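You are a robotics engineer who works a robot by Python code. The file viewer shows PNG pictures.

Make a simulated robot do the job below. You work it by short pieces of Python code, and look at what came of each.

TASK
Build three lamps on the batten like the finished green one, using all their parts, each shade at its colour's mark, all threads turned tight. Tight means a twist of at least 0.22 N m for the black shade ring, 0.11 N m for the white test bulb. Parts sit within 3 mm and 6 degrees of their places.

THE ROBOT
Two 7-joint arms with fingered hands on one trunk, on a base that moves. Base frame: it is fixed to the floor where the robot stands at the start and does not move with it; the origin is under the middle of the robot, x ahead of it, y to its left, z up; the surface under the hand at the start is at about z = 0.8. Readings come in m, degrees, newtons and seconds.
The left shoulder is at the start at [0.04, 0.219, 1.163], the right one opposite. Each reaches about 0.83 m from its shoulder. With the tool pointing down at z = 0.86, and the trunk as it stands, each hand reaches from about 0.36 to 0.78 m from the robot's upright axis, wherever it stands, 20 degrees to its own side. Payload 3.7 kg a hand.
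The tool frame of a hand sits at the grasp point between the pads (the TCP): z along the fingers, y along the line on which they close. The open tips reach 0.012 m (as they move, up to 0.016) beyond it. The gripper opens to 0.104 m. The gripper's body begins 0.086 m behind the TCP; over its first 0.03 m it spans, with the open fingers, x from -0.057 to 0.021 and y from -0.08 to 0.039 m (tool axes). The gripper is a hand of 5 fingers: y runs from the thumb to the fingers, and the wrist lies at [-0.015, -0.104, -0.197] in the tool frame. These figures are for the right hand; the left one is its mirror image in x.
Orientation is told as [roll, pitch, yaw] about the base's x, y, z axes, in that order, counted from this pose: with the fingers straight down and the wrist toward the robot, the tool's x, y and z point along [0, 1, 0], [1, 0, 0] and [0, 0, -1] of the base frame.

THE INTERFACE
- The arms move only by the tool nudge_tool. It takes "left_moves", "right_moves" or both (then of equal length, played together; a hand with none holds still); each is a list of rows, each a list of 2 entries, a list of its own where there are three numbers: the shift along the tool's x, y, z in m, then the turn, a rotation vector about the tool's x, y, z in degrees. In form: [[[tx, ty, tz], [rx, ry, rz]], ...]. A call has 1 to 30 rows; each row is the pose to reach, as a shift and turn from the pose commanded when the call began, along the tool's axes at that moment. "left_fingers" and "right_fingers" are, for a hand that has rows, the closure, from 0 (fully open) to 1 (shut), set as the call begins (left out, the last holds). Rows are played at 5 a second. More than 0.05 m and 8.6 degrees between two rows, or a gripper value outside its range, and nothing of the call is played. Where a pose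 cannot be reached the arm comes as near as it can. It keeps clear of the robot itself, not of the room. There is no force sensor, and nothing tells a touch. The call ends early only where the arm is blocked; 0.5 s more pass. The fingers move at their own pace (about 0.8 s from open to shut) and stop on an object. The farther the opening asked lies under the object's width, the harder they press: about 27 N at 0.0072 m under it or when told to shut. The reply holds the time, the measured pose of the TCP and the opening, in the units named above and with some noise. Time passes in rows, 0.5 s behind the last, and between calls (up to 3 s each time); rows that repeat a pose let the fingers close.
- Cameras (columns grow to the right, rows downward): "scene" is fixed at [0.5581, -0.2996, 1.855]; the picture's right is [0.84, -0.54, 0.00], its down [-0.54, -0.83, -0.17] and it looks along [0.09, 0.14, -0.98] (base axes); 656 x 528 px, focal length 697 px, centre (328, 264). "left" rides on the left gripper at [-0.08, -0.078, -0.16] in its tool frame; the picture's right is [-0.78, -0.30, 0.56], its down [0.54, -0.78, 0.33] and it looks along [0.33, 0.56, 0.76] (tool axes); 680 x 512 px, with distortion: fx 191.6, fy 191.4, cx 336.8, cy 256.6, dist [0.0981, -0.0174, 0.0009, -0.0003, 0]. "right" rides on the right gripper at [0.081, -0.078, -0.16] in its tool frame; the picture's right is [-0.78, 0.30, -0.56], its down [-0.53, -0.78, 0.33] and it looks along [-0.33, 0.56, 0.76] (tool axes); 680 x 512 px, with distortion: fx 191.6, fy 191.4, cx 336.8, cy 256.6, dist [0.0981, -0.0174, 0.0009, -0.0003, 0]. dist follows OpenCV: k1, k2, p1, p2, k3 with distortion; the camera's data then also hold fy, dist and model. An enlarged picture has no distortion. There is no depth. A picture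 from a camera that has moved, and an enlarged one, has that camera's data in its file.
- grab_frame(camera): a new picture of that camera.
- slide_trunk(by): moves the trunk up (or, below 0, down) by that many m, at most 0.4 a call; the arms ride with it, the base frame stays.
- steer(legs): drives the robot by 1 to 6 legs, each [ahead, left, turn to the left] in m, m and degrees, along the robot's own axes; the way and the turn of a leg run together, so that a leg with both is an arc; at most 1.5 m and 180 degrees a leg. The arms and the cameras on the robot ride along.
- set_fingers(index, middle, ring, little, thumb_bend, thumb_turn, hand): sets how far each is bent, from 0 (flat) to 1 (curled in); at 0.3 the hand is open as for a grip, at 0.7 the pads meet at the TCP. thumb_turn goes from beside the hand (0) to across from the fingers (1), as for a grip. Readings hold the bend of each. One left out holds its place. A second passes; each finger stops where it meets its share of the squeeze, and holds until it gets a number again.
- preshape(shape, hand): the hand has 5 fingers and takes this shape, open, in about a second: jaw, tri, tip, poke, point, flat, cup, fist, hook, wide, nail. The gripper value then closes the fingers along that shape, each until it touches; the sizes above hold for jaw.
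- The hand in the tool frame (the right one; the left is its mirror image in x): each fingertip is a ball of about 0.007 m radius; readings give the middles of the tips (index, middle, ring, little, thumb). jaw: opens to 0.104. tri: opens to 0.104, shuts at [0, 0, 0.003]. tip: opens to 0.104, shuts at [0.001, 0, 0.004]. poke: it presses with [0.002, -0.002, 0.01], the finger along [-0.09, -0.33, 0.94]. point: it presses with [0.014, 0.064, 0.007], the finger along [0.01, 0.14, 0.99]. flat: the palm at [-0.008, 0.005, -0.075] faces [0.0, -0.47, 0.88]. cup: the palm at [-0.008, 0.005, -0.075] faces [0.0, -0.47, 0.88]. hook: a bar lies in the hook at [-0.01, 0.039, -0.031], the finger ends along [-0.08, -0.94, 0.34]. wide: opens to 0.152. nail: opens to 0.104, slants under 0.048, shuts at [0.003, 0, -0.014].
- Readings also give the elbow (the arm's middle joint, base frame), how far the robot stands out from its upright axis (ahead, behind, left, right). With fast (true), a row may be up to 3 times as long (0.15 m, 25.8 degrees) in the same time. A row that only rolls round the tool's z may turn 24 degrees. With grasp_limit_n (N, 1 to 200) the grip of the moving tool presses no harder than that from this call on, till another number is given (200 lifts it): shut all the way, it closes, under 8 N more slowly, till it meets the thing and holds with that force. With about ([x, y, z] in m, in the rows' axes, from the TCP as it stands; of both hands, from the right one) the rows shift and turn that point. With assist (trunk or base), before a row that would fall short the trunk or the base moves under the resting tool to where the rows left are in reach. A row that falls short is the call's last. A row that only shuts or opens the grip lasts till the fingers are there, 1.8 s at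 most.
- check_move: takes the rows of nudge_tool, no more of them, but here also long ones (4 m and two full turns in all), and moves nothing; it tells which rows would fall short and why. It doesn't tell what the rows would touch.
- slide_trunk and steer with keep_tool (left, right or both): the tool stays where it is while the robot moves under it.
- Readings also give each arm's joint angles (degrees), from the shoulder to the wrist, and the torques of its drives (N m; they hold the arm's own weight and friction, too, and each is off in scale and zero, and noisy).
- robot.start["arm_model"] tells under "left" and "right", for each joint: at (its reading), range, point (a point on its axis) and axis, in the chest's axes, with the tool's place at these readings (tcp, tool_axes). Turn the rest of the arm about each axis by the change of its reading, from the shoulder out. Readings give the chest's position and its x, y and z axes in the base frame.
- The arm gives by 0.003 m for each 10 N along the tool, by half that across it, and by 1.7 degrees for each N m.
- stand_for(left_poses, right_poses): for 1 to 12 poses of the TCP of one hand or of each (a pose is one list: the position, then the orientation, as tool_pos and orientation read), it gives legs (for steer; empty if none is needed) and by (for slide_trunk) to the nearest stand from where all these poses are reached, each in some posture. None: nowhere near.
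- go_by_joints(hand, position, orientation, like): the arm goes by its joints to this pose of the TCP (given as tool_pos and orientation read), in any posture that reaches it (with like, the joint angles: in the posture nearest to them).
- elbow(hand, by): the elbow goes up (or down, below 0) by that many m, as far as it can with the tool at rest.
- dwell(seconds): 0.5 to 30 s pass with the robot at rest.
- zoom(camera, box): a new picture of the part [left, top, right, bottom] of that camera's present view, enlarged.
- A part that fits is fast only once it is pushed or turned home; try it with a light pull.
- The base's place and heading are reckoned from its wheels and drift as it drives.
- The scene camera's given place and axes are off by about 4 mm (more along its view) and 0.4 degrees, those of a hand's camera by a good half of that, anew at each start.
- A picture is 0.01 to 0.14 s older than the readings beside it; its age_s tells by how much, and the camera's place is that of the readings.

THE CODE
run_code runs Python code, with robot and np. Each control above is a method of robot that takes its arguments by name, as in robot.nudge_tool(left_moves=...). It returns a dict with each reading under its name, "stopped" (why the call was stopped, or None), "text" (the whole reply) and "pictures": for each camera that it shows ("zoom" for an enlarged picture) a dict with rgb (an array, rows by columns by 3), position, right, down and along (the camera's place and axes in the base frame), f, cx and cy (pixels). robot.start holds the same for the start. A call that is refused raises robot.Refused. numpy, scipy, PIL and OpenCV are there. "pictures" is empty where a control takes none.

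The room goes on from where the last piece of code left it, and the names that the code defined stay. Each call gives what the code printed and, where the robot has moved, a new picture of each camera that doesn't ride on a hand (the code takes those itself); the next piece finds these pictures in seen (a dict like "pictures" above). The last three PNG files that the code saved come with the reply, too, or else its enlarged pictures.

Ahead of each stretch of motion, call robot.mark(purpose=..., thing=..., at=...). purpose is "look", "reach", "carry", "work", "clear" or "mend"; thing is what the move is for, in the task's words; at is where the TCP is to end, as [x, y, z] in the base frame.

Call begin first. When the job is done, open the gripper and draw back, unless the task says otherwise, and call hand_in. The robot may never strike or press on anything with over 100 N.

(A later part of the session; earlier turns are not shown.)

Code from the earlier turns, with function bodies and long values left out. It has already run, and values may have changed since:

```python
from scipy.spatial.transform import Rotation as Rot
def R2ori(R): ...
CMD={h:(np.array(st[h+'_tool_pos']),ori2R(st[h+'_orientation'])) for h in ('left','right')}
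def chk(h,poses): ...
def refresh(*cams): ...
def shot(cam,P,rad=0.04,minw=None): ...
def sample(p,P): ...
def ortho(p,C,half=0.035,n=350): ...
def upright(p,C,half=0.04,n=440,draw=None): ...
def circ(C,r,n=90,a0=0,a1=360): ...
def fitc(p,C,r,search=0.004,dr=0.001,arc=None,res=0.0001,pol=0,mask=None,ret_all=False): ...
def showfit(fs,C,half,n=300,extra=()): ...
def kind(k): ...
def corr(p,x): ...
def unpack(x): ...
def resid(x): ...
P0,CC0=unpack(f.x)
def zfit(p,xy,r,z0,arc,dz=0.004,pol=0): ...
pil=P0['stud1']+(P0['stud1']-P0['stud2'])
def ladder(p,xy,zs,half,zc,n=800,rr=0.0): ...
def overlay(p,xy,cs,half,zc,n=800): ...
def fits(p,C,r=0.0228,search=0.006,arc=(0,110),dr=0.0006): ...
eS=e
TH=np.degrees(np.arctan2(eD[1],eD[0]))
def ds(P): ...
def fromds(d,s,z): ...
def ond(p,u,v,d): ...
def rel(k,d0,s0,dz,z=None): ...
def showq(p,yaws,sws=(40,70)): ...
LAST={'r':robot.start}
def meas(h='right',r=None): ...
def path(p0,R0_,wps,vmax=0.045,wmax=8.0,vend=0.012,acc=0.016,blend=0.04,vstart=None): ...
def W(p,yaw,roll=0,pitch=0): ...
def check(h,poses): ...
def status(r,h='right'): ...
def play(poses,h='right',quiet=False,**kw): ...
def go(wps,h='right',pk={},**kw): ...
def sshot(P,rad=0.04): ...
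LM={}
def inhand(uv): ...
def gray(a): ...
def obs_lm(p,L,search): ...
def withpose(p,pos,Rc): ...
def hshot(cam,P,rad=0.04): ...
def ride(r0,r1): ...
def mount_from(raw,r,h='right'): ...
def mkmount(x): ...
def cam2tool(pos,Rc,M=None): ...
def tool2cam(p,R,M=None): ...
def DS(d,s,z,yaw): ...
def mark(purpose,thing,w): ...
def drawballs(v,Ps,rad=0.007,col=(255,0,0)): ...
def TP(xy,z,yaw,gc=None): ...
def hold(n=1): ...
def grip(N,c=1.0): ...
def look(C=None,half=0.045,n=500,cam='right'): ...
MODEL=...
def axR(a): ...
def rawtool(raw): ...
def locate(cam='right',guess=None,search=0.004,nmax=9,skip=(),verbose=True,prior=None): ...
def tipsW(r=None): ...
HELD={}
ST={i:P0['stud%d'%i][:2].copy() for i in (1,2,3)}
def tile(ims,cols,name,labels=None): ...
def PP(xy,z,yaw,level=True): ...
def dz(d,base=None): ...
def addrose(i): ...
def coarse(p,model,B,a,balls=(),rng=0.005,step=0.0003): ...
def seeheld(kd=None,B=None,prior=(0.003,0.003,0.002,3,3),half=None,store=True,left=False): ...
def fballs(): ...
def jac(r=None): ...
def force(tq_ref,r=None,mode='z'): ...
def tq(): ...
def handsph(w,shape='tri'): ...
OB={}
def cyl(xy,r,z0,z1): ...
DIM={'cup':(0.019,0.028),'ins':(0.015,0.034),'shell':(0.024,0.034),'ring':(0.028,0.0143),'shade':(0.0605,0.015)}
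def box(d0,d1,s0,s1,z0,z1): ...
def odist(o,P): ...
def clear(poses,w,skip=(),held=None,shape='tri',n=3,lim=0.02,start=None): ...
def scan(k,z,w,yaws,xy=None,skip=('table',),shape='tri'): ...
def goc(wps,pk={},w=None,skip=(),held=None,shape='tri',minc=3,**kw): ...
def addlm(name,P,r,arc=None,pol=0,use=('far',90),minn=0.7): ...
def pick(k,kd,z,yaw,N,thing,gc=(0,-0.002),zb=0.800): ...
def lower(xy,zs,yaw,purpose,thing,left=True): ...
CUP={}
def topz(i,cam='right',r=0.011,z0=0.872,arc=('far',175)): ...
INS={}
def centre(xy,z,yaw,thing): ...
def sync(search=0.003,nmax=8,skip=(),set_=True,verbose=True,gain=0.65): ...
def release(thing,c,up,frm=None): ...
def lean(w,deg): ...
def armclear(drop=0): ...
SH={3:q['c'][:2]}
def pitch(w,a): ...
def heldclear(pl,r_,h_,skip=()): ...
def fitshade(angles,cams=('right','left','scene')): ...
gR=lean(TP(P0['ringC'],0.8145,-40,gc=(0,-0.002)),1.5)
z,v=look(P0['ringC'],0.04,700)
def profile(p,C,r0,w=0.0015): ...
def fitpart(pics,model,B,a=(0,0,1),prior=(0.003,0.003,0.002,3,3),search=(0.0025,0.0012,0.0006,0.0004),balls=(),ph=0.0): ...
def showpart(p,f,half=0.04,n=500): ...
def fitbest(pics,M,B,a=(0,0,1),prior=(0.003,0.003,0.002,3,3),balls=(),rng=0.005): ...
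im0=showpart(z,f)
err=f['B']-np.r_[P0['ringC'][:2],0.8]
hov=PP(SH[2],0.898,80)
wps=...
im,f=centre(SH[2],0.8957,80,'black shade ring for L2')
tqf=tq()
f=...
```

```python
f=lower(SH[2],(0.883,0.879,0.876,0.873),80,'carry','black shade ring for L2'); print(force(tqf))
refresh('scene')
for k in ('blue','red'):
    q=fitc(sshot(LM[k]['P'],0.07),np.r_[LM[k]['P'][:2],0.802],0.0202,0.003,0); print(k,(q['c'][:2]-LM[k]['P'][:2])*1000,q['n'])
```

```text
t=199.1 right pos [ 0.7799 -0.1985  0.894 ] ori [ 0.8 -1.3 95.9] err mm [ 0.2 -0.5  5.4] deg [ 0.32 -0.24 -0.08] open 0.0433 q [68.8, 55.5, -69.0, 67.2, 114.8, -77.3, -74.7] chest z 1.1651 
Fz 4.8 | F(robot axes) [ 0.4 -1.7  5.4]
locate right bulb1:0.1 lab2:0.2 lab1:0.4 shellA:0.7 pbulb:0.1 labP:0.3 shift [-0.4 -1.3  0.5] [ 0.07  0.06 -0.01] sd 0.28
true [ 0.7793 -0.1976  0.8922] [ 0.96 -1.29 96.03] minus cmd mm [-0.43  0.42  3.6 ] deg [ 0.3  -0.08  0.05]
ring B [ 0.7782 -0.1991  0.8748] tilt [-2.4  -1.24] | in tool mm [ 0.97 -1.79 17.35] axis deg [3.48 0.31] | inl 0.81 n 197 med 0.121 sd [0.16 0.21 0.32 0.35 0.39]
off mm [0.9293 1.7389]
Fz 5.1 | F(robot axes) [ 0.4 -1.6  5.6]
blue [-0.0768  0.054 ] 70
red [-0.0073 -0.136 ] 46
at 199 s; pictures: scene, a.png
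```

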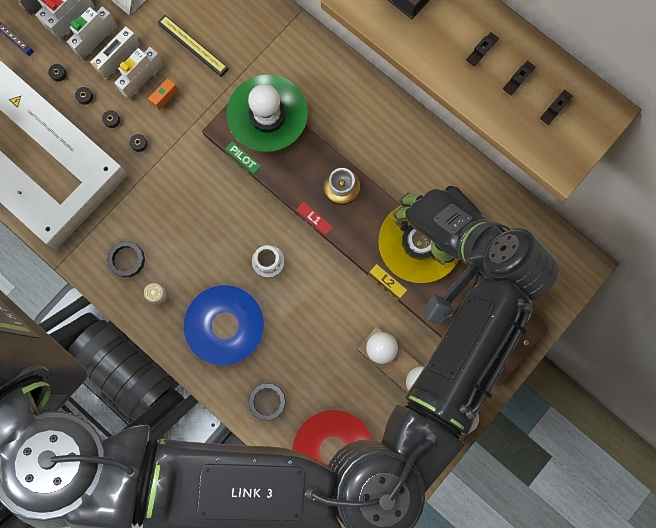

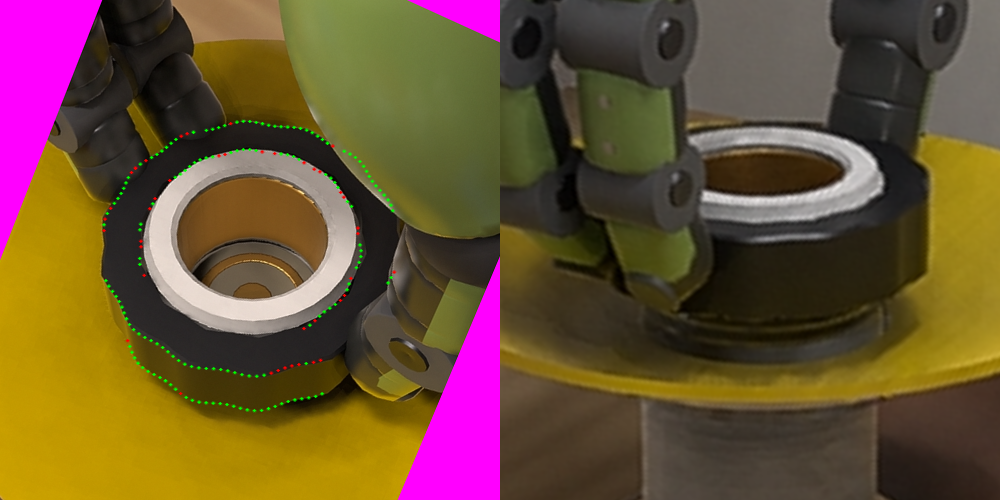

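```python
RM=[(0.02655,0.0143,'far',85,0,0.00043),(0.0269,0.0005,'near',55,0,0.00045),(0.0264,0.0143,'near',75,0,0.00043)]
def ringstate(i,z0,show=True,cams=('right',)):
    C=np.r_[SH[i],z0+0.007]; zs=[sshot(C) if c=='scene' else hshot(c,C,0.04) for c in cams]; best=None
    for dzz in (-0.0015,0,0.0015):
        for ph in (0,8.6,17.1):
            try: f=fitpart(zs,RM,np.r_[SH[i],z0+dzz],prior=(0.0002,0.0002,0.003,0.3,0.3),balls=fballs(),search=(0.001,0.0007,0.0005,0.0004),ph=ph)
            except Exception: continue
            if best is None or f['inl']*f['n']>best['inl']*best['n']: best=f
    f=best; print('ring z %.4f phase %.1f'%(f['B'][2],f['ph']%(360/14)),'off',np.round((f['B'][:2]-SH[i])*1000,2),'tilt',np.round(f['tilt'],2),'inl %.2f n %d'%(f['inl'],f['n']))
    f['ims']=[showpart(z,f,0.042,450) for z in zs]; return f
def spin(w,xy,deg,dzz=0):
    Q=Rot.from_euler('z',deg,degrees=True).as_matrix(); c=np.r_[xy,0]; return (c+Q@(w[0]-c)+[0,0,dzz],Q@w[1])
def steps(total,vmax=8.3,v0=4,acc=4,vend=4):
    for n in range(1,60):
        v=np.minimum(np.minimum(v0+acc*np.arange(n),vend+acc*np.arange(n)[::-1]),vmax)
        if v.sum()>=abs(total)-1e-9: break
    return np.cumsum(v)*total/v.sum()
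f0=ringstate(2,0.877,cams=('right','left'))
b=dz(0.0008); rows=[spin(b,SH[2],a,a/120*0.001) for a in steps(-120)]
print(len(rows),check('right',rows),clear(rows,0.054,skip=('L2',)))
mark('work','black shade ring on L2',rows[-1]); r=play(rows); print(r['right_fingertips']); sync(set_=False)
f1=ringstate(2,0.876,cams=('right','left'))
tile(f0['ims']+f1['ims'],4,'a.png')
```

```text
ring z 0.8769 phase 2.7 off [-0.35  0.13] tilt [-0.11 -0.23] inl 0.86 n 254
16 every row is in reach {}
t=202.6 right pos [ 0.7784 -0.2043  0.8925] ori [  1.5  -1.2 -23.8] err mm [-0.1  0.1  4.1] deg [ 0.31 -0.35  0.23] open 0.044 q [67.0, 59.6, -75.4, 108.2, 39.4, -85.7, 89.5] chest z 1.1633 
[[0.0091, 0.0282, 0.004], [-0.0075, 0.0268, 0.0034], [-0.0248, -0.0037, -0.0662], [-0.037, -0.0067, -0.0706], [-0.0006, -0.0333, 0.0032]]
locate right r1:0.2 bulb1:0.8 bulb2:0.9 shift [-0.4  0.8  0.4] [ 0.08 -0.03 -0.22] sd 0.52
true [ 0.7793 -0.2044  0.8913] [  1.51  -1.22 -23.37] minus cmd mm [0.82 0.03 2.91] deg [ 0.31 -0.37  0.66]
ring z 0.8769 phase 14.1 off [-0.01 -0.07] tilt [ 0.34 -0.06] inl 0.91 n 255
at 203 s; pictures: scene, a.png
```

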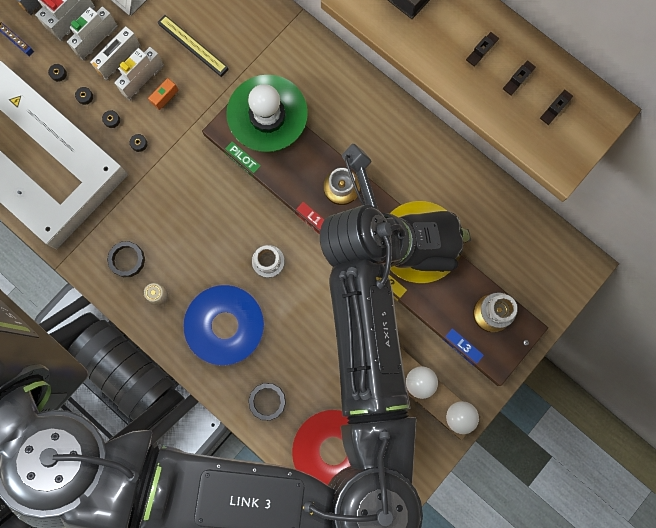

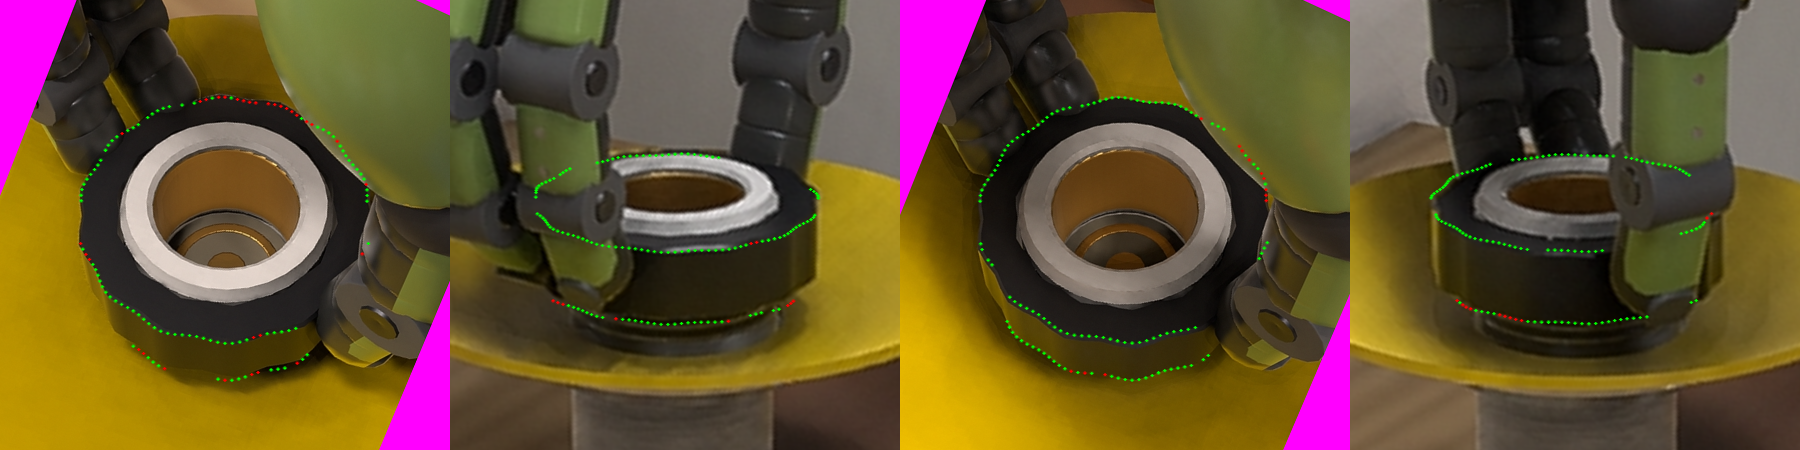

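```python
def mkrow(p0,R0_,p,R,ab=None):
    if ab is not None: p0=p0+R0_@ab; p=p+R@ab
    return [[float(x) for x in R0_.T@(np.array(p)-p0)],[float(x) for x in Rot.from_matrix(R0_.T@R).as_rotvec(degrees=True)]]
def play(poses,h='right',quiet=False,ab=None,**kw):
    if 'fingers' in kw: kw[h+'_fingers']=kw.pop('fingers')
    if ab is not None: ab=np.array(ab,float); kw['about']=[float(x) for x in ab]
    for i in range(0,len(poses),30):
        ch=poses[i:i+30]
        r=robot.nudge_tool(**{h+'_moves':[mkrow(*CMD[h],p,R,ab) for p,R in ch]},**kw); LAST['r']=r
        CMD[h]=(np.array(ch[-1][0]),ch[-1][1])
        if r['stopped'] or 'short' in r['text']:
            print('!!!',r['text']); raise RuntimeError('stopped or short')
    if not quiet: status(r,h)
    return r
def yawof(w): return R2ori(w[1])[2]-TH
GR=np.array([0.0005,-0.0028,0])
def swingback(xy,z,y1,c,gc,thing,vmax=16,lift=0.0):
    """open, and turn back about the lamp's axis"""
    y0=yawof(CMD['right']); w0=TP(xy,z+lift,y0,gc=gc)
    rows=[CMD['right'] if False else w0]+[TP(xy,z+lift,y0+a,gc=gc) for a in steps(y1-y0,vmax=vmax,v0=6,acc=6,vend=5)]
    if lift: rows.append(TP(xy,z,y1,gc=gc))
    c_=check('right',rows); assert 'every row' in c_,c_
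    mark('reach',thing,rows[-1]); return play(rows,ab=gc,fingers=c)
def stroke(xy,z0,z1,y1,gc,thing,vmax=8.3):
    b=CMD['right']; y0=yawof(b); A=steps(y1-y0,vmax=vmax)
    rows=[spin(b,xy,a,z0-b[0][2]+(z1-z0)*a/A[-1]) for a in A]
    c_=check('right',rows); assert 'every row' in c_,c_
    mark('work',thing,rows[-1]); return play(rows)
rows=[TP(SH[2],0.8905,y,gc=GR) for y in range(-40,93,12)]+[TP(SH[2],0.888,y,gc=GR) for y in range(92,-61,-8)]
print(check('right',rows[:30]),clear(rows,0.066,skip=('L2',)))
r=swingback(SH[2],0.8905,90,0.35,GR,'black shade ring on L2'); sync()
f0=ringstate(2,0.877,cams=('right','left')); tile(f0['ims'],2,'a.png')
```

```text
every row is in reach {}
t=205.5 right pos [ 0.7766 -0.1979  0.891 ] ori [ -0.3  -0.4 105.9] err mm [-0.3  0.1  0.5] deg [ 0.47 -0.18 -0.09] open 0.0688 q [70.5, 53.1, -69.6, 64.3, 114.7, -83.5, -83.4] chest z 1.16 
locate right bulb1:0.4 lab2:0.2 lab1:0.4 shellA:0.2 blue:1.1 pbulb:0.2 labP:0.3 insA:0.6 shift [-1.6 -1.9  0.8] [ 0.    0.05 -0.02] sd 0.22
true [ 0.776  -0.1967  0.891 ] [ -0.06  -0.48 106.14] minus cmd mm [-0.95  1.31  0.53] deg [0.47 0.08 0.15]
ring z 0.8767 phase 19.6 off [-0.14 -0.33] tilt [-0.32  0.14] inl 0.89 n 261
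at 205 s; pictures: scene, a.png
```

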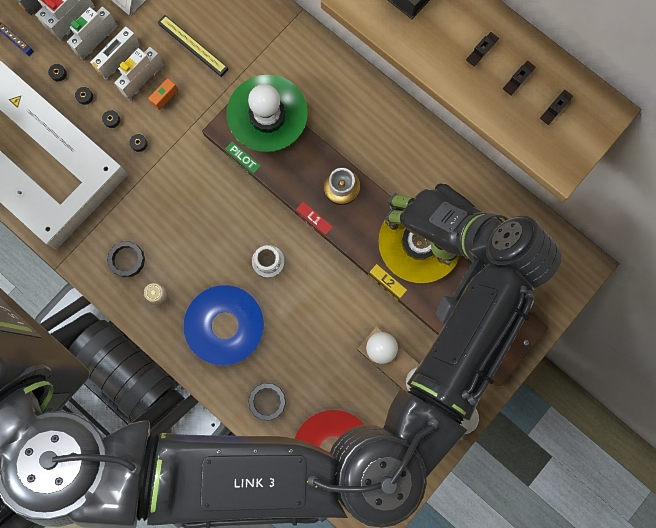

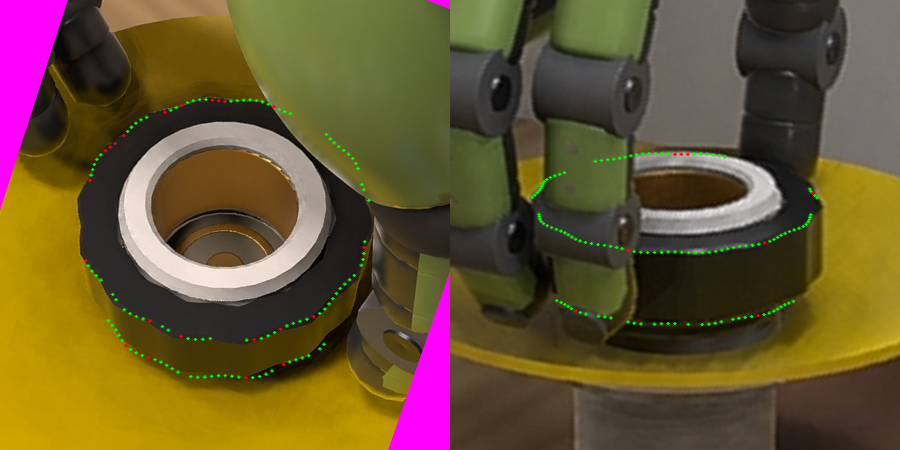

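```python
def gripq(N,c=1.0,thing=None):
    if thing: mark('work',thing,CMD['right'])
    return play(hold(1),fingers=c,grasp_limit_n=N,quiet=True)
gripq(16,thing='black shade ring on L2'); z=CMD['right'][0][2]
r=stroke(SH[2],z-0.0035,z-0.005,-50,GR,'black shade ring on L2'); print(r['right_fingertips']); sync(set_=False)
f1=ringstate(2,0.876,cams=('right','left')); tile(f1['ims'],2,'a.png')
```

```text
t=211.1 right pos [ 0.7796 -0.2029  0.8896] ori [  0.4  -0.5 -33.8] err mm [-0.7  0.2  3.8] deg [ 0.18 -0.49  0.22] open 0.0435 q [68.6, 55.2, -76.0, 104.7, 40.2, -93.8, 96.9] chest z 1.1608 
[[0.0088, 0.0256, 0.0041], [-0.0092, 0.0264, 0.004], [-0.0253, -0.004, -0.0664], [-0.0369, -0.006, -0.0709], [-0.0001, -0.0341, 0.0031]]
locate right r1:0.1 bulb1:0.1 shift [ 0.8 -0.2  0.5] [ 0.05  0.01 -0.06] sd 0.6
true [ 0.7812 -0.2029  0.8893] [  0.56  -0.49 -33.43] minus cmd mm [0.93 0.17 3.46] deg [ 0.32 -0.58  0.59]
ring z 0.8757 phase 3.2 off [-0.1  -0.25] tilt [ 0.06 -0.1 ] inl 0.97 n 249
at 211 s; pictures: scene, a.png
```

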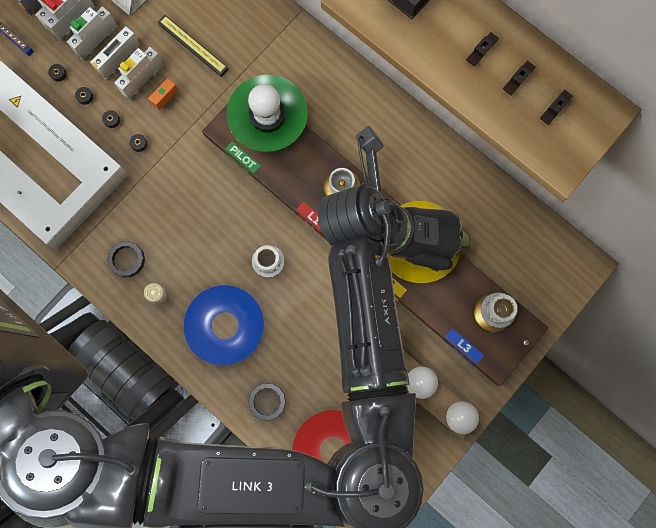

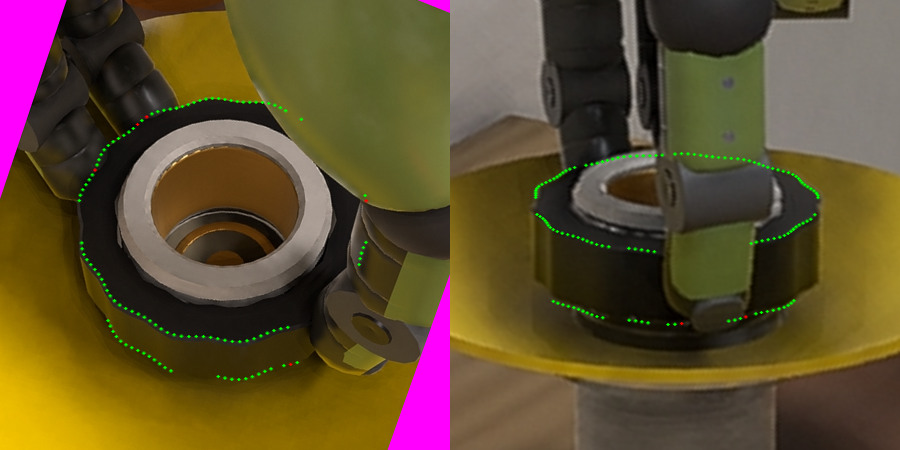

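```python
def swingback(xy,z,y1,c,gc,thing,vmax=16,lift=0.0):
    y0=yawof(CMD['right']); w0=TP(xy,z+lift,y0,gc=gc); mid=((w0[0]+CMD['right'][0])/2,w0[1])
    rows=[mid,w0]+[TP(xy,z+lift,y0+a,gc=gc) for a in steps(y1-y0,vmax=vmax,v0=6,acc=6,vend=5)]
    if lift: rows[-1]=TP(xy,z,y1,gc=gc); rows[-2]=dz(-lift/2,rows[-2])
    c_=check('right',rows); assert 'every row' in c_,c_
    mark('reach',thing,rows[-1]); return play(rows,ab=gc,fingers=c,quiet=True)
def ringcycle(i,zr,drop,N=16,y0=90,y1=-50,h=0.0138,push=0.002,lift=0.0):
    thing='black shade ring on L%d'%i
    swingback(SH[i],zr+h,y0,0.36,GR,thing,lift=lift); sync(verbose=False,nmax=5,skip=('blue',))
    fa=ringstate(i,zr,cams=('right',))
    gripq(N,thing=thing); z=CMD['right'][0][2]
    r=stroke(SH[i],z-push,z-push-drop,y1,GR,thing); print(r['right_fingertips']); sync(set_=False,verbose=False,nmax=5)
    fb=ringstate(i,zr-drop,cams=('right','left')); tile(fa['ims']+fb['ims'],3,'a.png')
    print('sank %.2f mm; slip (mod 25.7) %.1f'%((zr-fb['B'][2])*1000,(fb['ph']-fa['ph']-(y1-y0)+12.86)%25.714-12.86)); return fb
f1=ringcycle(2,0.8757,0.0015)
```

```text
true [ 0.7771 -0.1987  0.8891] [ -0.06   0.09 105.9 ] minus cmd mm [ 0.16 -0.66 -0.35] deg [-0.06 -0.08 -0.09]
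ring z 0.8755 phase 3.7 off [0.04 0.13] tilt [0.13 0.14] inl 0.94 n 134
t=220.6 right pos [ 0.7788 -0.2028  0.8882] ori [  0.1   0.1 -34.4] err mm [-0.1 -0.2  2.4] deg [ 0.14 -0.02 -0.39] open 0.0438 q [69.8, 55.2, -77.5, 104.5, 41.4, -93.9, 97.6] chest z 1.16 
[[0.0099, 0.0296, 0.0035], [-0.0089, 0.0278, 0.0035], [-0.0248, -0.0049, -0.0646], [-0.0368, -0.0068, -0.0704], [0.0012, -0.0309, 0.0025]]
true [ 0.7787 -0.2037  0.8879] [  0.18   0.03 -34.08] minus cmd mm [-0.27 -1.1   2.09] deg [ 0.17 -0.12 -0.07]
ring z 0.8742 phase 17.4 off [ 0.01 -0.41] tilt [ 0.3  -0.22] inl 0.92 n 256
sank 1.51 mm; slip (mod 25.7) -0.5
at 221 s; pictures: scene, a.png
```

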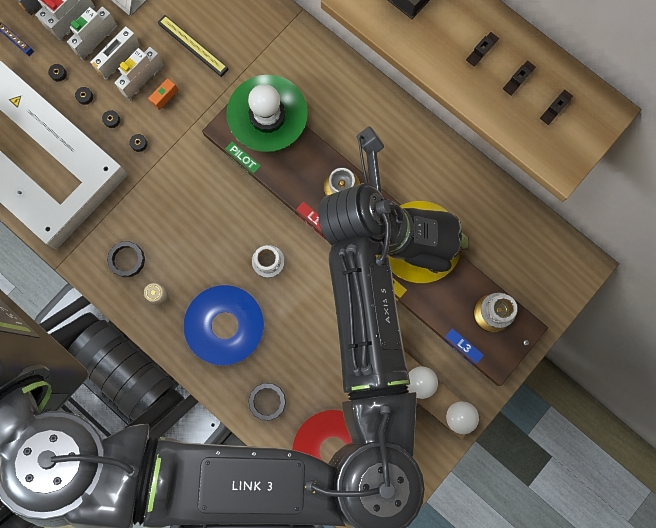

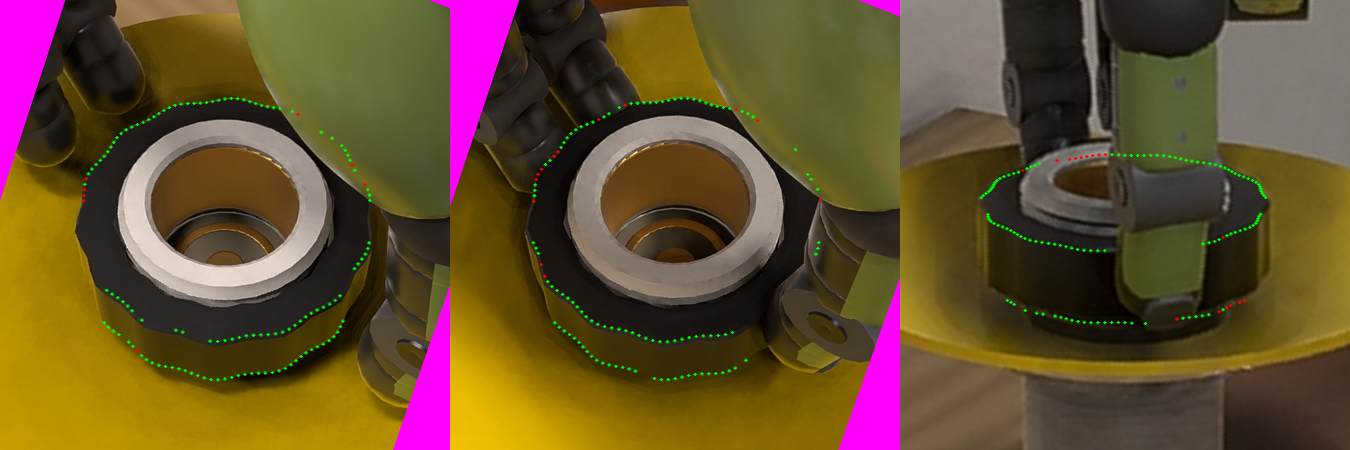

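```python
zr=f1['B'][2]
for k in range(3):
    f1=ringcycle(2,zr,0.0016,y1=-56,h=0.0138 if zr>0.872 else 0.0145,push=0.0012,lift=0.0 if zr>0.872 else 0.001); d=zr-f1['B'][2]; zr=f1['B'][2]
    if d<0.001: break
```

```text
true [ 0.777  -0.1975  0.8876] [  0.26  -0.28 105.84] minus cmd mm [ 0.07  0.54 -0.38] deg [ 0.2   0.32 -0.15]
ring z 0.8745 phase 17.8 off [-0.44 -0.07] tilt [-0.31 -0.46] inl 0.86 n 138
t=229.3 right pos [ 0.7787 -0.2031  0.8867] ori [  0.7  -0.5 -40.1] err mm [-0.5  0.3  1.8] deg [ 0.21 -0.68 -0.08] open 0.0432 q [69.6, 53.5, -77.6, 103.3, 40.9, -97.2, 102.9] chest z 1.1613 
[[0.009, 0.0273, 0.0039], [-0.0093, 0.0268, 0.0033], [-0.0254, -0.0053, -0.0649], [-0.0371, -0.0062, -0.0702], [0.0003, -0.0334, 0.0033]]
true [ 0.7795 -0.204   0.8867] [  0.75  -0.47 -39.77] minus cmd mm [ 0.3  -0.63  1.73] deg [ 0.27 -0.69  0.25]
ring z 0.8740 phase 1.2 off [-0.15 -0.26] tilt [ 0.12 -0.3 ] inl 0.98 n 238
sank 0.16 mm; slip (mod 25.7) 0.9
at 229 s; pictures: scene, a.png
```

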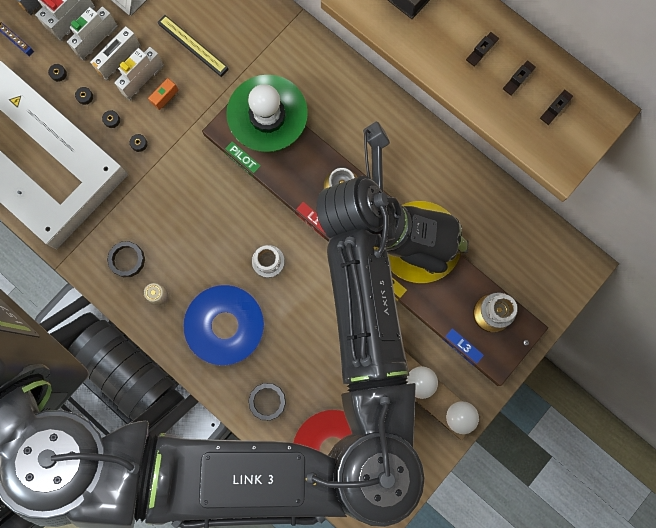

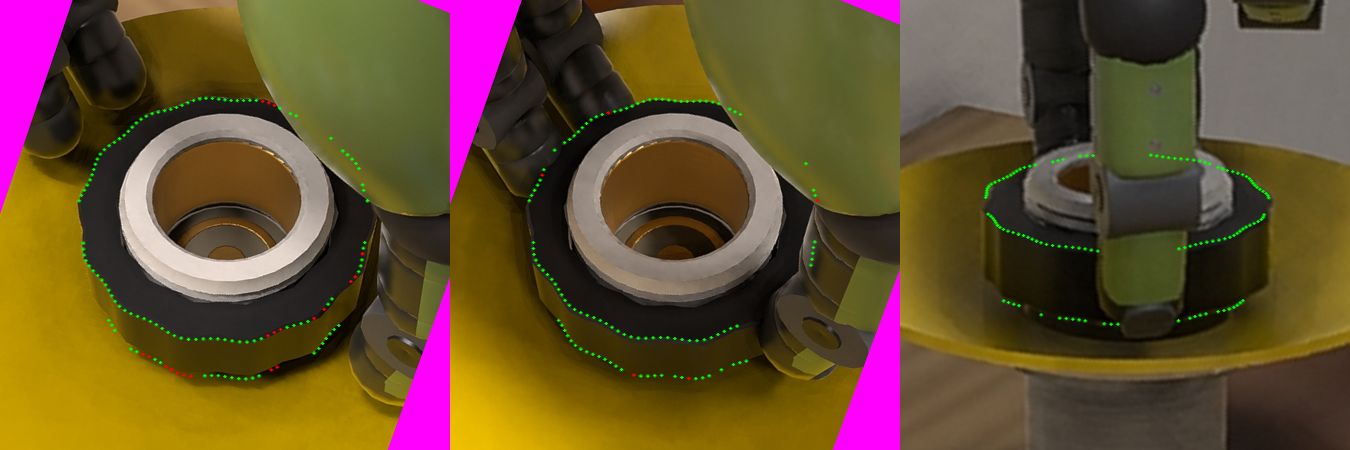

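```python
def stroke(xy,z0,z1,y1,gc,thing,vmax=12):
    b=CMD['right']; y0=yawof(b); A=steps(y1-y0,vmax=vmax)
    ab=b[1].T@(np.r_[xy,b[0][2]]-b[0]); ab[2]=0
    rows=[spin(b,xy,a,z0-b[0][2]+(z1-z0)*a/A[-1]) for a in A]
    c_=check('right',rows); assert 'every row' in c_,c_
    mark('work',thing,rows[-1])
    try: return play(rows,ab=ab)
    except robot.Refused as e:
        print('refused',e); rows=[spin(b,xy,a,(z0+z1)/2-b[0][2]) for a in A]; return play(rows,ab=ab)
rows=[TP(SH[2],0.886,y,gc=GR) for y in range(-56,93,16)]+[TP(SH[2],0.886,y,gc=GR) for y in range(92,-97,-12)]
print(check('right',rows),clear(rows,0.066,skip=('L2',)))
f1=ringcycle(2,0.8738,0.0012,y0=92,y1=-78,push=0.002)
```

```text
every row is in reach {}
true [ 0.7762 -0.1993  0.8876] [  0.04   0.23 108.01] minus cmd mm [-0.69 -1.24  0.01] deg [-0.23 -0.03  0.02]
ring z 0.8737 phase 1.4 off [-0.07  0.08] tilt [0.08 0.13] inl 0.96 n 122
t=237.9 right pos [ 0.7785 -0.2022  0.8864] ori [  0.2  -0.1 -62.5] err mm [0.1 0.5 2. ] deg [-0.08 -0.25 -0.49] open 0.0435 q [71.6, 46.0, -77.9, 94.0, 45.6, -109.8, 119.5] chest z 1.1606 
[[0.0087, 0.027, 0.0041], [-0.0093, 0.0282, 0.0037], [-0.0249, -0.0039, -0.0653], [-0.0375, -0.0056, -0.0702], [-0.0001, -0.0329, 0.0028]]
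true [ 0.7798 -0.2022  0.887 ] [  0.11  -0.1  -62.3 ] minus cmd mm [1.39 0.51 2.54] deg [-0.12 -0.17 -0.29]
ring z 0.8714 phase 12.8 off [-0.04 -0.13] tilt [-0.37  0.31] inl 0.96 n 251
sank 2.36 mm; slip (mod 25.7) 1.4
at 238 s; pictures: scene, a.png
```

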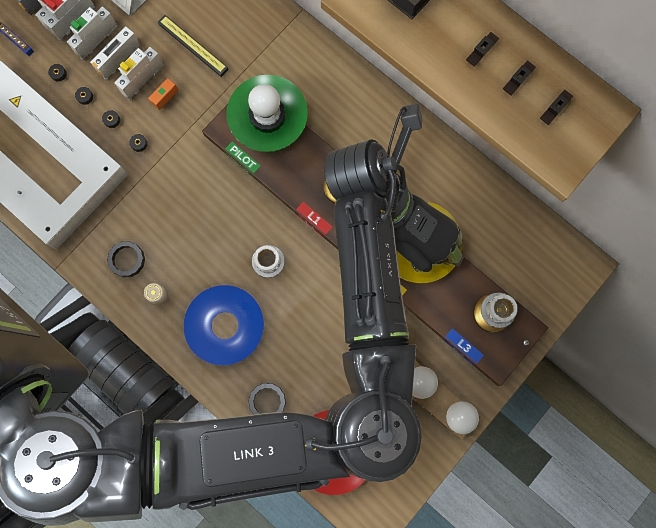

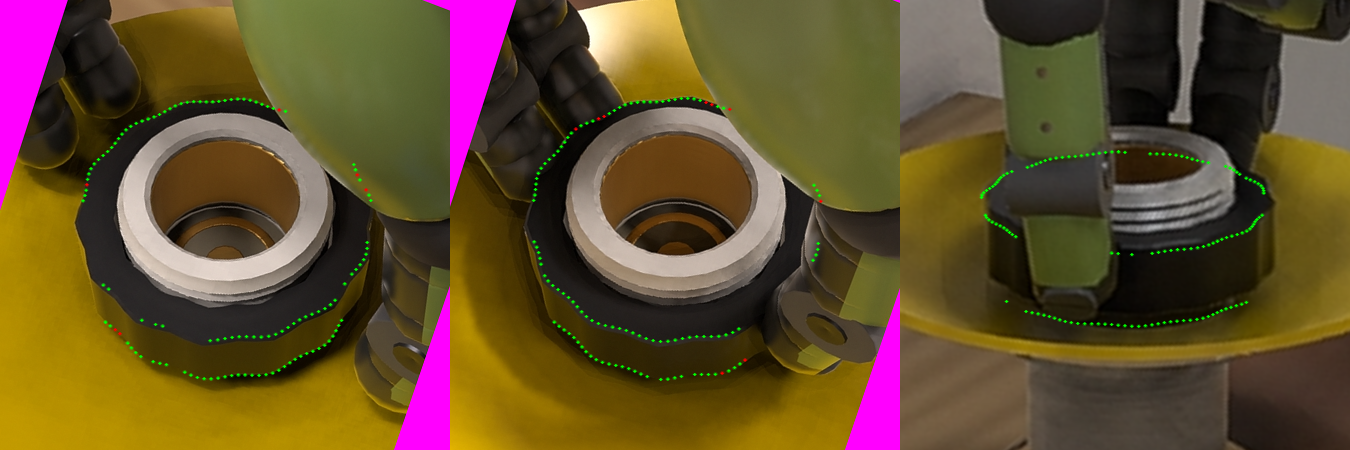

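```python
TQL=[tq()]; print(TQL[-1],-jac()[5])
def ringcycle(i,zr,N=12,y0=92,y1=-78,push=0.0015,pitch_=0.0025):
    thing='black shade ring on L%d'%i; low=zr<0.8715
    swingback(SH[i],zr+(0.0148 if low else 0.0138),y0,0.37 if low else 0.36,GR,thing,lift=0.0012 if low else 0); sync(verbose=False,nmax=6,skip=('blue',))
    fa=ringstate(i,zr,cams=('right',)); t_open=tq()
    gripq(N,thing=thing); z=CMD['right'][0][2]; drop=min(pitch_*(y0-y1)/360,max(0,fa['B'][2]-0.868))
    r=stroke(SH[i],z-push,z-push-drop,y1,GR,thing); print(r['right_fingertips']); sync(set_=False,verbose=False,nmax=5); TQL.append(tq()); print('tq open',t_open,'end',TQL[-1])
    fb=ringstate(i,fa['B'][2]-drop,cams=('right',)); tile(fa['ims']+fb['ims']+[look(np.r_[SH[i],0.88],0.042,450,'left')[1]['rgb']],3,'a.png')
    slip=(fb['ph']-fa['ph']-(y1-y0)+12.86)%25.714-12.86
    print('slip (mod 25.7) %.1f'%slip); return fa,fb,fa['B'][2]-drop,slip
zr=0.8724
for k in range(2):
    fa,fb,zr,slip=ringcycle(2,zr)
    if abs(slip)>5 or zr<0.8695: break
```

```text
[14.26  4.55  3.78 -1.05 -0.8  -1.26  0.03] [-0.0015  0.9493  0.2173 -0.9759  0.0078 -0.5268  0.7971]
true [ 0.7768 -0.1984  0.8865] [ -0.16  -0.19 108.08] minus cmd mm [-0.08 -0.33  0.3 ] deg [ 0.23 -0.09  0.09]
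ring z 0.8725 phase 13.0 off [-0.02  0.11] tilt [0.13 0.13] inl 0.95 n 127
t=246.3 right pos [ 0.7789 -0.2027  0.8859] ori [  0.1  -0.3 -62.4] err mm [0.8 0.7 2.2] deg [-0.12 -0.25 -0.39] open 0.0451 q [71.9, 46.2, -79.5, 94.1, 45.8, -108.8, 120.4] chest z 1.1649 
[[0.0089, 0.0277, 0.0039], [-0.0089, 0.0282, 0.0034], [-0.0245, -0.0044, -0.0655], [-0.0375, -0.0066, -0.0707], [-0.0008, -0.0333, 0.0032]]
true [ 0.7788 -0.2037  0.8855] [  0.17  -0.36 -62.18] minus cmd mm [ 0.64 -0.37  1.78] deg [-0.14 -0.34 -0.16]
tq open [16.09  3.55  4.99 -0.13  0.8   0.11  0.21] end [14.16  4.23  4.52 -1.   -1.   -0.95  0.21]
ring z 0.8711 phase 25.5 off [0.02 0.03] tilt [-0.02  0.04] inl 0.96 n 123
slip (mod 25.7) 2.5
true [ 0.7771 -0.1983  0.8858] [  0.17  -0.31 108.08] minus cmd mm [ 0.21 -0.2  -0.27] deg [0.24 0.26 0.1 ]
ring z 0.8713 phase 25.3 off [-0.11  0.1 ] tilt [0.11 0.1 ] inl 0.95 n 128
t=254.7 right pos [ 0.7781 -0.203   0.8842] ori [ -0.   -0.5 -62.4] err mm [0.2 0.5 1. ] deg [-0.36 -0.12 -0.39] open 0.044 q [73.9, 46.5, -81.7, 94.6, 47.4, -108.5, 121.1] chest z 1.1603 
[[0.0095, 0.0275, 0.0042], [-0.0083, 0.0269, 0.0038], [-0.0249, -0.0043, -0.0662], [-0.0366, -0.0055, -0.071], [-0.0002, -0.0345, 0.0036]]
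true [ 0.7783 -0.2042  0.8846] [  0.11  -0.45 -62.09] minus cmd mm [ 0.31 -0.7   1.41] deg [-0.27 -0.19 -0.08]
tq open [15.86  2.55  4.97 -0.35  0.81  0.02  0.21] end [15.21  2.31  4.95 -0.45 -0.59 -0.76  0.12]
ring z 0.8697 phase 9.3 off [ 0.15 -0.  ] tilt [0.08 0.05] inl 0.93 n 123
slip (mod 25.7) -0.3
at 255 s; pictures: scene, a.png
```

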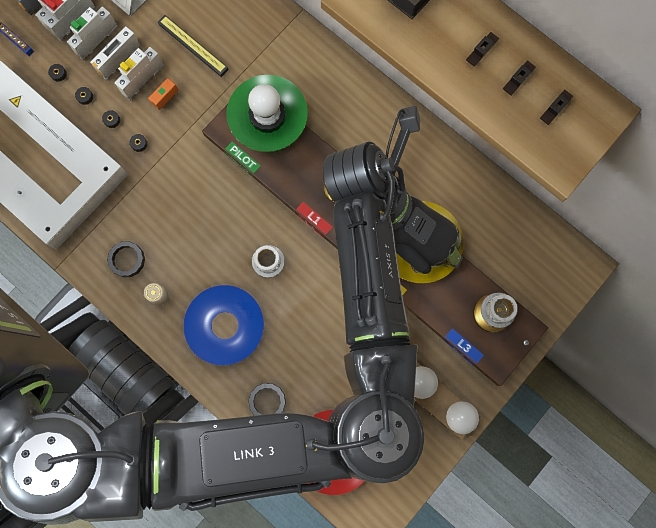

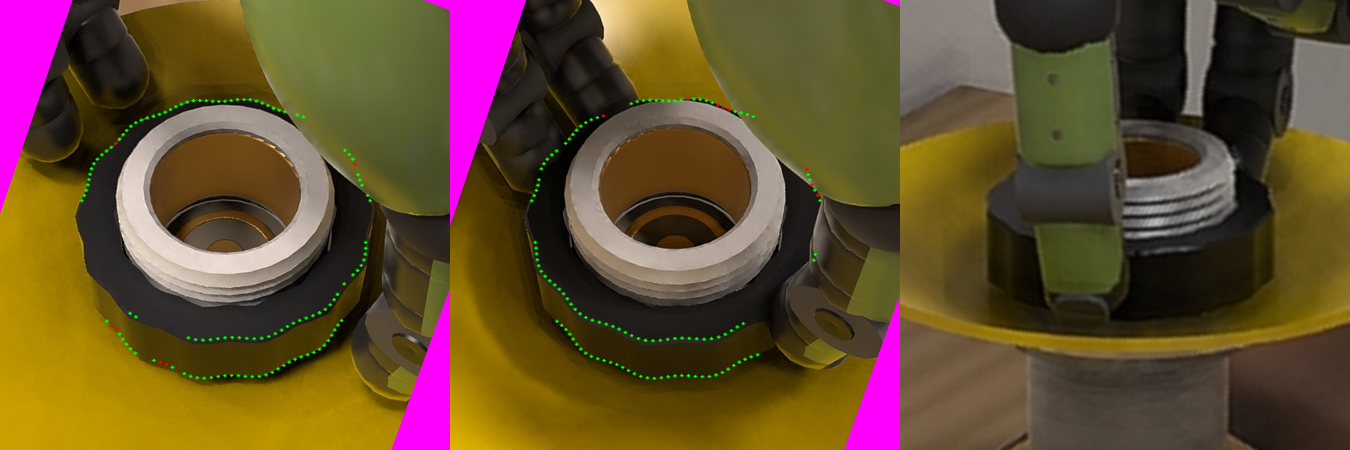

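```python
fa,fb,zr,slip=ringcycle(2,0.8701)
print(zr)
zp=hshot('left',np.r_[pil[:2],0.875],0.04); SH[0]=P0['pbulb'][:2]
fp=ringstate(0,0.868,cams=('left','scene'))
```

```text
true [ 0.7764 -0.1974  0.8849] [ -0.19   0.17 108.18] minus cmd mm [-0.43  0.64 -0.04] deg [-0.1  -0.24  0.19]
ring z 0.8701 phase 10.1 off [-0.16  0.13] tilt [0.11 0.15] inl 0.90 n 120
t=262.5 right pos [ 0.7787 -0.2032  0.8828] ori [ -0.1  -0.2 -62. ] err mm [0.3 0.8 0.6] deg [-0.25 -0.11  0.01] open 0.044 q [75.8, 46.7, -84.5, 94.1, 48.9, -106.9, 121.7] chest z 1.1615 
[[0.0089, 0.0272, 0.0043], [-0.0086, 0.0271, 0.0038], [-0.025, -0.0044, -0.0648], [-0.0373, -0.0062, -0.0704], [-0.0008, -0.0337, 0.0027]]
true [ 0.7795 -0.2041  0.8836] [ -0.04  -0.24 -61.83] minus cmd mm [ 1.04 -0.19  1.43] deg [-0.25 -0.18  0.18]
tq open [15.24  3.64  5.09 -0.36  0.91 -0.04  0.1 ] end [15.53  4.    5.34 -0.98 -1.43 -0.9   0.3 ]
ring z 0.8683 phase 22.8 off [0.14 0.1 ] tilt [0.07 0.18] inl 0.88 n 112
slip (mod 25.7) 2.7
0.8689395304486376
ring z 0.8672 phase 16.2 off [0.   0.39] tilt [ 0.27 -0.12] inl 0.94 n 265
at 262 s; pictures: scene, a.png
```

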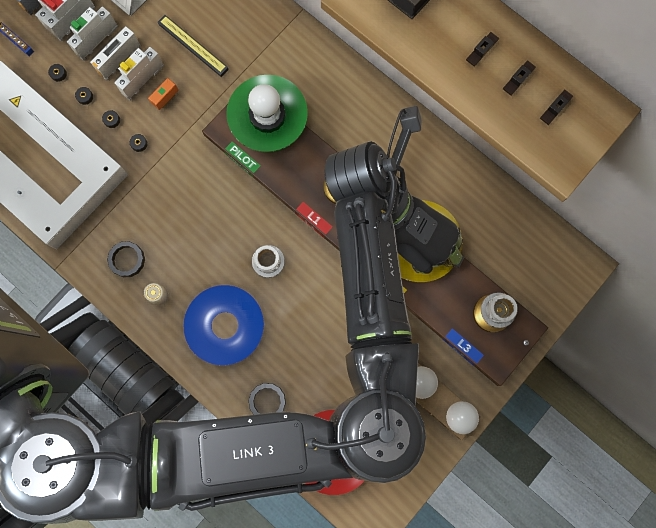

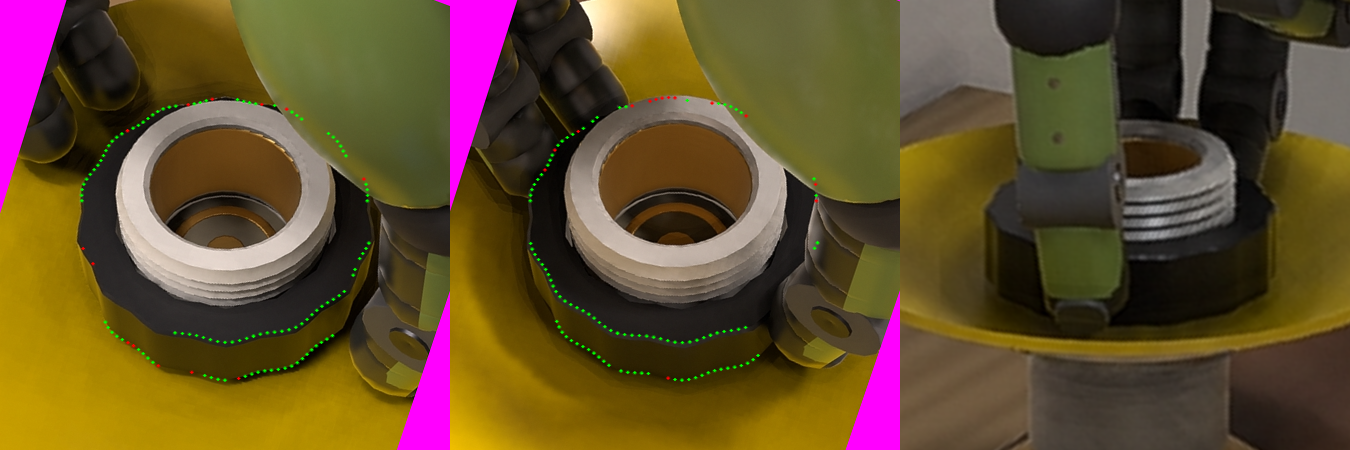

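```python
import inspect
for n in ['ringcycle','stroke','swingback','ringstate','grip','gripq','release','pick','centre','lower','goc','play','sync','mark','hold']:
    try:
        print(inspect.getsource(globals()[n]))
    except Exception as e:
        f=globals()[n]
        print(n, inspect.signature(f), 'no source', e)
```

```text
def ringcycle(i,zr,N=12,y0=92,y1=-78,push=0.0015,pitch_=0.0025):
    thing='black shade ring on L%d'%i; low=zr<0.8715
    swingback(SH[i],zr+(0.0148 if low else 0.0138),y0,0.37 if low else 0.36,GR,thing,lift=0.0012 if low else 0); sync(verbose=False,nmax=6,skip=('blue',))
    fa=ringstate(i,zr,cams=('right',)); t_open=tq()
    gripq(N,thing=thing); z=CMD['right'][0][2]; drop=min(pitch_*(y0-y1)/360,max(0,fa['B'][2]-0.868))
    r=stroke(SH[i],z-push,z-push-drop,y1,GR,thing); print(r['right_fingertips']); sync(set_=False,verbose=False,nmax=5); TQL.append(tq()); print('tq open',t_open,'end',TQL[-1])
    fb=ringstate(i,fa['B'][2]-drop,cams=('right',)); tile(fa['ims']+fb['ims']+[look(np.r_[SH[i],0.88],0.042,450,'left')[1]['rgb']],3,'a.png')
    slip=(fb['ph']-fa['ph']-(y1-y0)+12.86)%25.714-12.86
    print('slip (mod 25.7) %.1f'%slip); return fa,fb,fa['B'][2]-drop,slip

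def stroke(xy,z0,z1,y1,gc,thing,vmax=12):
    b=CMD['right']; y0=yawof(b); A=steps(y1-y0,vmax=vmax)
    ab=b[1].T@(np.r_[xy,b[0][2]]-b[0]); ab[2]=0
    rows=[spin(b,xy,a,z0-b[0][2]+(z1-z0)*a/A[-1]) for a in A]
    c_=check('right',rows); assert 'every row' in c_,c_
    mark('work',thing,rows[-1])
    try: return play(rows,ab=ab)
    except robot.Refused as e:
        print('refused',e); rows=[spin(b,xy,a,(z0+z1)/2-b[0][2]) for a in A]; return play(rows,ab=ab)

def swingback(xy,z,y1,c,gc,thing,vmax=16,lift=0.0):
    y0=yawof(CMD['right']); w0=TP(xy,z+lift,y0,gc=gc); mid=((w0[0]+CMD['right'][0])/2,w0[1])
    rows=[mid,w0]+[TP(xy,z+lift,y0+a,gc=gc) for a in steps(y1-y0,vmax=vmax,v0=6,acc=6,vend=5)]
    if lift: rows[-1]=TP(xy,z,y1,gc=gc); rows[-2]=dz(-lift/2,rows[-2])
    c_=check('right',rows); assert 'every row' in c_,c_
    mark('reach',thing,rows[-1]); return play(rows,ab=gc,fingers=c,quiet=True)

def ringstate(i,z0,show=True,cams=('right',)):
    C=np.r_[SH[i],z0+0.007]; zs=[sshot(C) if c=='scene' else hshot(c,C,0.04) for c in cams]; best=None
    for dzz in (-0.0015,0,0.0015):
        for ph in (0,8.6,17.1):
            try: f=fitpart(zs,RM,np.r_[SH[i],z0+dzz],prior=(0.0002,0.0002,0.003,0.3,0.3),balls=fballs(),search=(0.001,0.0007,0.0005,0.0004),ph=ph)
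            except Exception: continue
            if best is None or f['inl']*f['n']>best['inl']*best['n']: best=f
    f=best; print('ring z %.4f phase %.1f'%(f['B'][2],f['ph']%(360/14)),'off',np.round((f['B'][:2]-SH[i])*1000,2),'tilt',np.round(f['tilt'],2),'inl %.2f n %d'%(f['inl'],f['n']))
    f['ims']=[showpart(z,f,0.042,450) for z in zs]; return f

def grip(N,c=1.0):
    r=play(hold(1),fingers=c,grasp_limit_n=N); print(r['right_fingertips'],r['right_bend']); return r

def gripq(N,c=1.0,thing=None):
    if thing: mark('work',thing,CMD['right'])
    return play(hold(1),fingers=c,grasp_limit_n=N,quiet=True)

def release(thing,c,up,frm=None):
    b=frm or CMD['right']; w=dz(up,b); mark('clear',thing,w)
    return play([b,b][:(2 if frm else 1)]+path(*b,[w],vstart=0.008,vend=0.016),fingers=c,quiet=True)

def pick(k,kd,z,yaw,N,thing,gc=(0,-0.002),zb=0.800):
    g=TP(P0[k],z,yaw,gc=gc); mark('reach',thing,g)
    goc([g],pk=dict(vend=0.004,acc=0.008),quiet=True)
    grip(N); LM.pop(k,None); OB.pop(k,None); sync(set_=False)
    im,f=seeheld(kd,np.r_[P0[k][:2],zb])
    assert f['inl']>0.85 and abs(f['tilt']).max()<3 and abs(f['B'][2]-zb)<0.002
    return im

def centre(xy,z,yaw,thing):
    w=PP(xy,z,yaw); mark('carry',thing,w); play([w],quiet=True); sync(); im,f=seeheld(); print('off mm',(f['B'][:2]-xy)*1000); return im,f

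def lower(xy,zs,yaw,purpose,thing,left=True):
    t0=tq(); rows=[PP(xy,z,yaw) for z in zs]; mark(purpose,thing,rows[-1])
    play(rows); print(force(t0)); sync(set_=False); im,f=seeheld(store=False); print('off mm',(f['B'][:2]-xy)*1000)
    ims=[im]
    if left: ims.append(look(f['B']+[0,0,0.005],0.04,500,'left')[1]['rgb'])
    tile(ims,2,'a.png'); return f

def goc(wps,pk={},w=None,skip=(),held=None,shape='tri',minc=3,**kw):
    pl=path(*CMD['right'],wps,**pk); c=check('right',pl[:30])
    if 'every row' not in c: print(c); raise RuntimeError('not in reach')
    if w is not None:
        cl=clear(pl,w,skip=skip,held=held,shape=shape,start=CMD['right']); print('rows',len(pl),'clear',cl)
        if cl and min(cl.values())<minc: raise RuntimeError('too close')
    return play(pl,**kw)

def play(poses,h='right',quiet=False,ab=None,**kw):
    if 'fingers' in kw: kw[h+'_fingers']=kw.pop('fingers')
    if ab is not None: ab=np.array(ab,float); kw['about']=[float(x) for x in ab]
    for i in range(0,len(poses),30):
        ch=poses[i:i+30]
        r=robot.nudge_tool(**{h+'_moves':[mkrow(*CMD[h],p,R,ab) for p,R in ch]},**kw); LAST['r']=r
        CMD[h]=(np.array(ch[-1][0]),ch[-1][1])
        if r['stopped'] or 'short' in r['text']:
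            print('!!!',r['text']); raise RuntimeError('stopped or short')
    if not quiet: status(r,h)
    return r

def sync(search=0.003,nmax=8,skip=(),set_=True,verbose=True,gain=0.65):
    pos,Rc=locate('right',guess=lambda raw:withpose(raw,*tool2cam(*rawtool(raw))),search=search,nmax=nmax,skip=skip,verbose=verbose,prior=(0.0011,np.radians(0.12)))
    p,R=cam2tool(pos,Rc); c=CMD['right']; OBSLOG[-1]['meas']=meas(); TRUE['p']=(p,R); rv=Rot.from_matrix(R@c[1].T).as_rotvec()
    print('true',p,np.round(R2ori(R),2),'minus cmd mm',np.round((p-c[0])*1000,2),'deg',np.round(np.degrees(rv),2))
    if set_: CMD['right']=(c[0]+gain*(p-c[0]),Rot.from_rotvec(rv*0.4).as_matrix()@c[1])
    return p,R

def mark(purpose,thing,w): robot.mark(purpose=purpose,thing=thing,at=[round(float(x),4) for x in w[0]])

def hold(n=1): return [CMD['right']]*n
at 262 s; pictures: none, as the robot has not moved
```

```python
np.set_printoptions(precision=4,suppress=True,linewidth=160)
print('P0',{k:(np.round(v,4),np.round(ds(v[:2]),4)) for k,v in P0.items()})
print('OB',OB)
print('LM',list(LM.keys()))
print('DIM',DIM)
print('ST',ST,'SH',SH,'INS',INS,'CUP',CUP)
print('HELD',HELD)
print(LAST['r']['text'])
```

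```text
Traceback (most recent call last):
  File "code115", line 2, in <module>
    print('P0',{k:(np.round(v,4),np.round(ds(v[:2]),4)) for k,v in P0.items()})
                                          ~~^^^^^^^
  File "code21", line 3, in ds
    def ds(P): return np.round([P@eD,P@eS,P[2]],4)
                                ~^~~
ValueError: matmul: Input operand 1 has a mismatch in its core dimension 0, with gufunc signature (n?,k),(k,m?)->(n?,m?) (size 3 is different from 2)
at 262 s; pictures: none, as the robot has not moved
```

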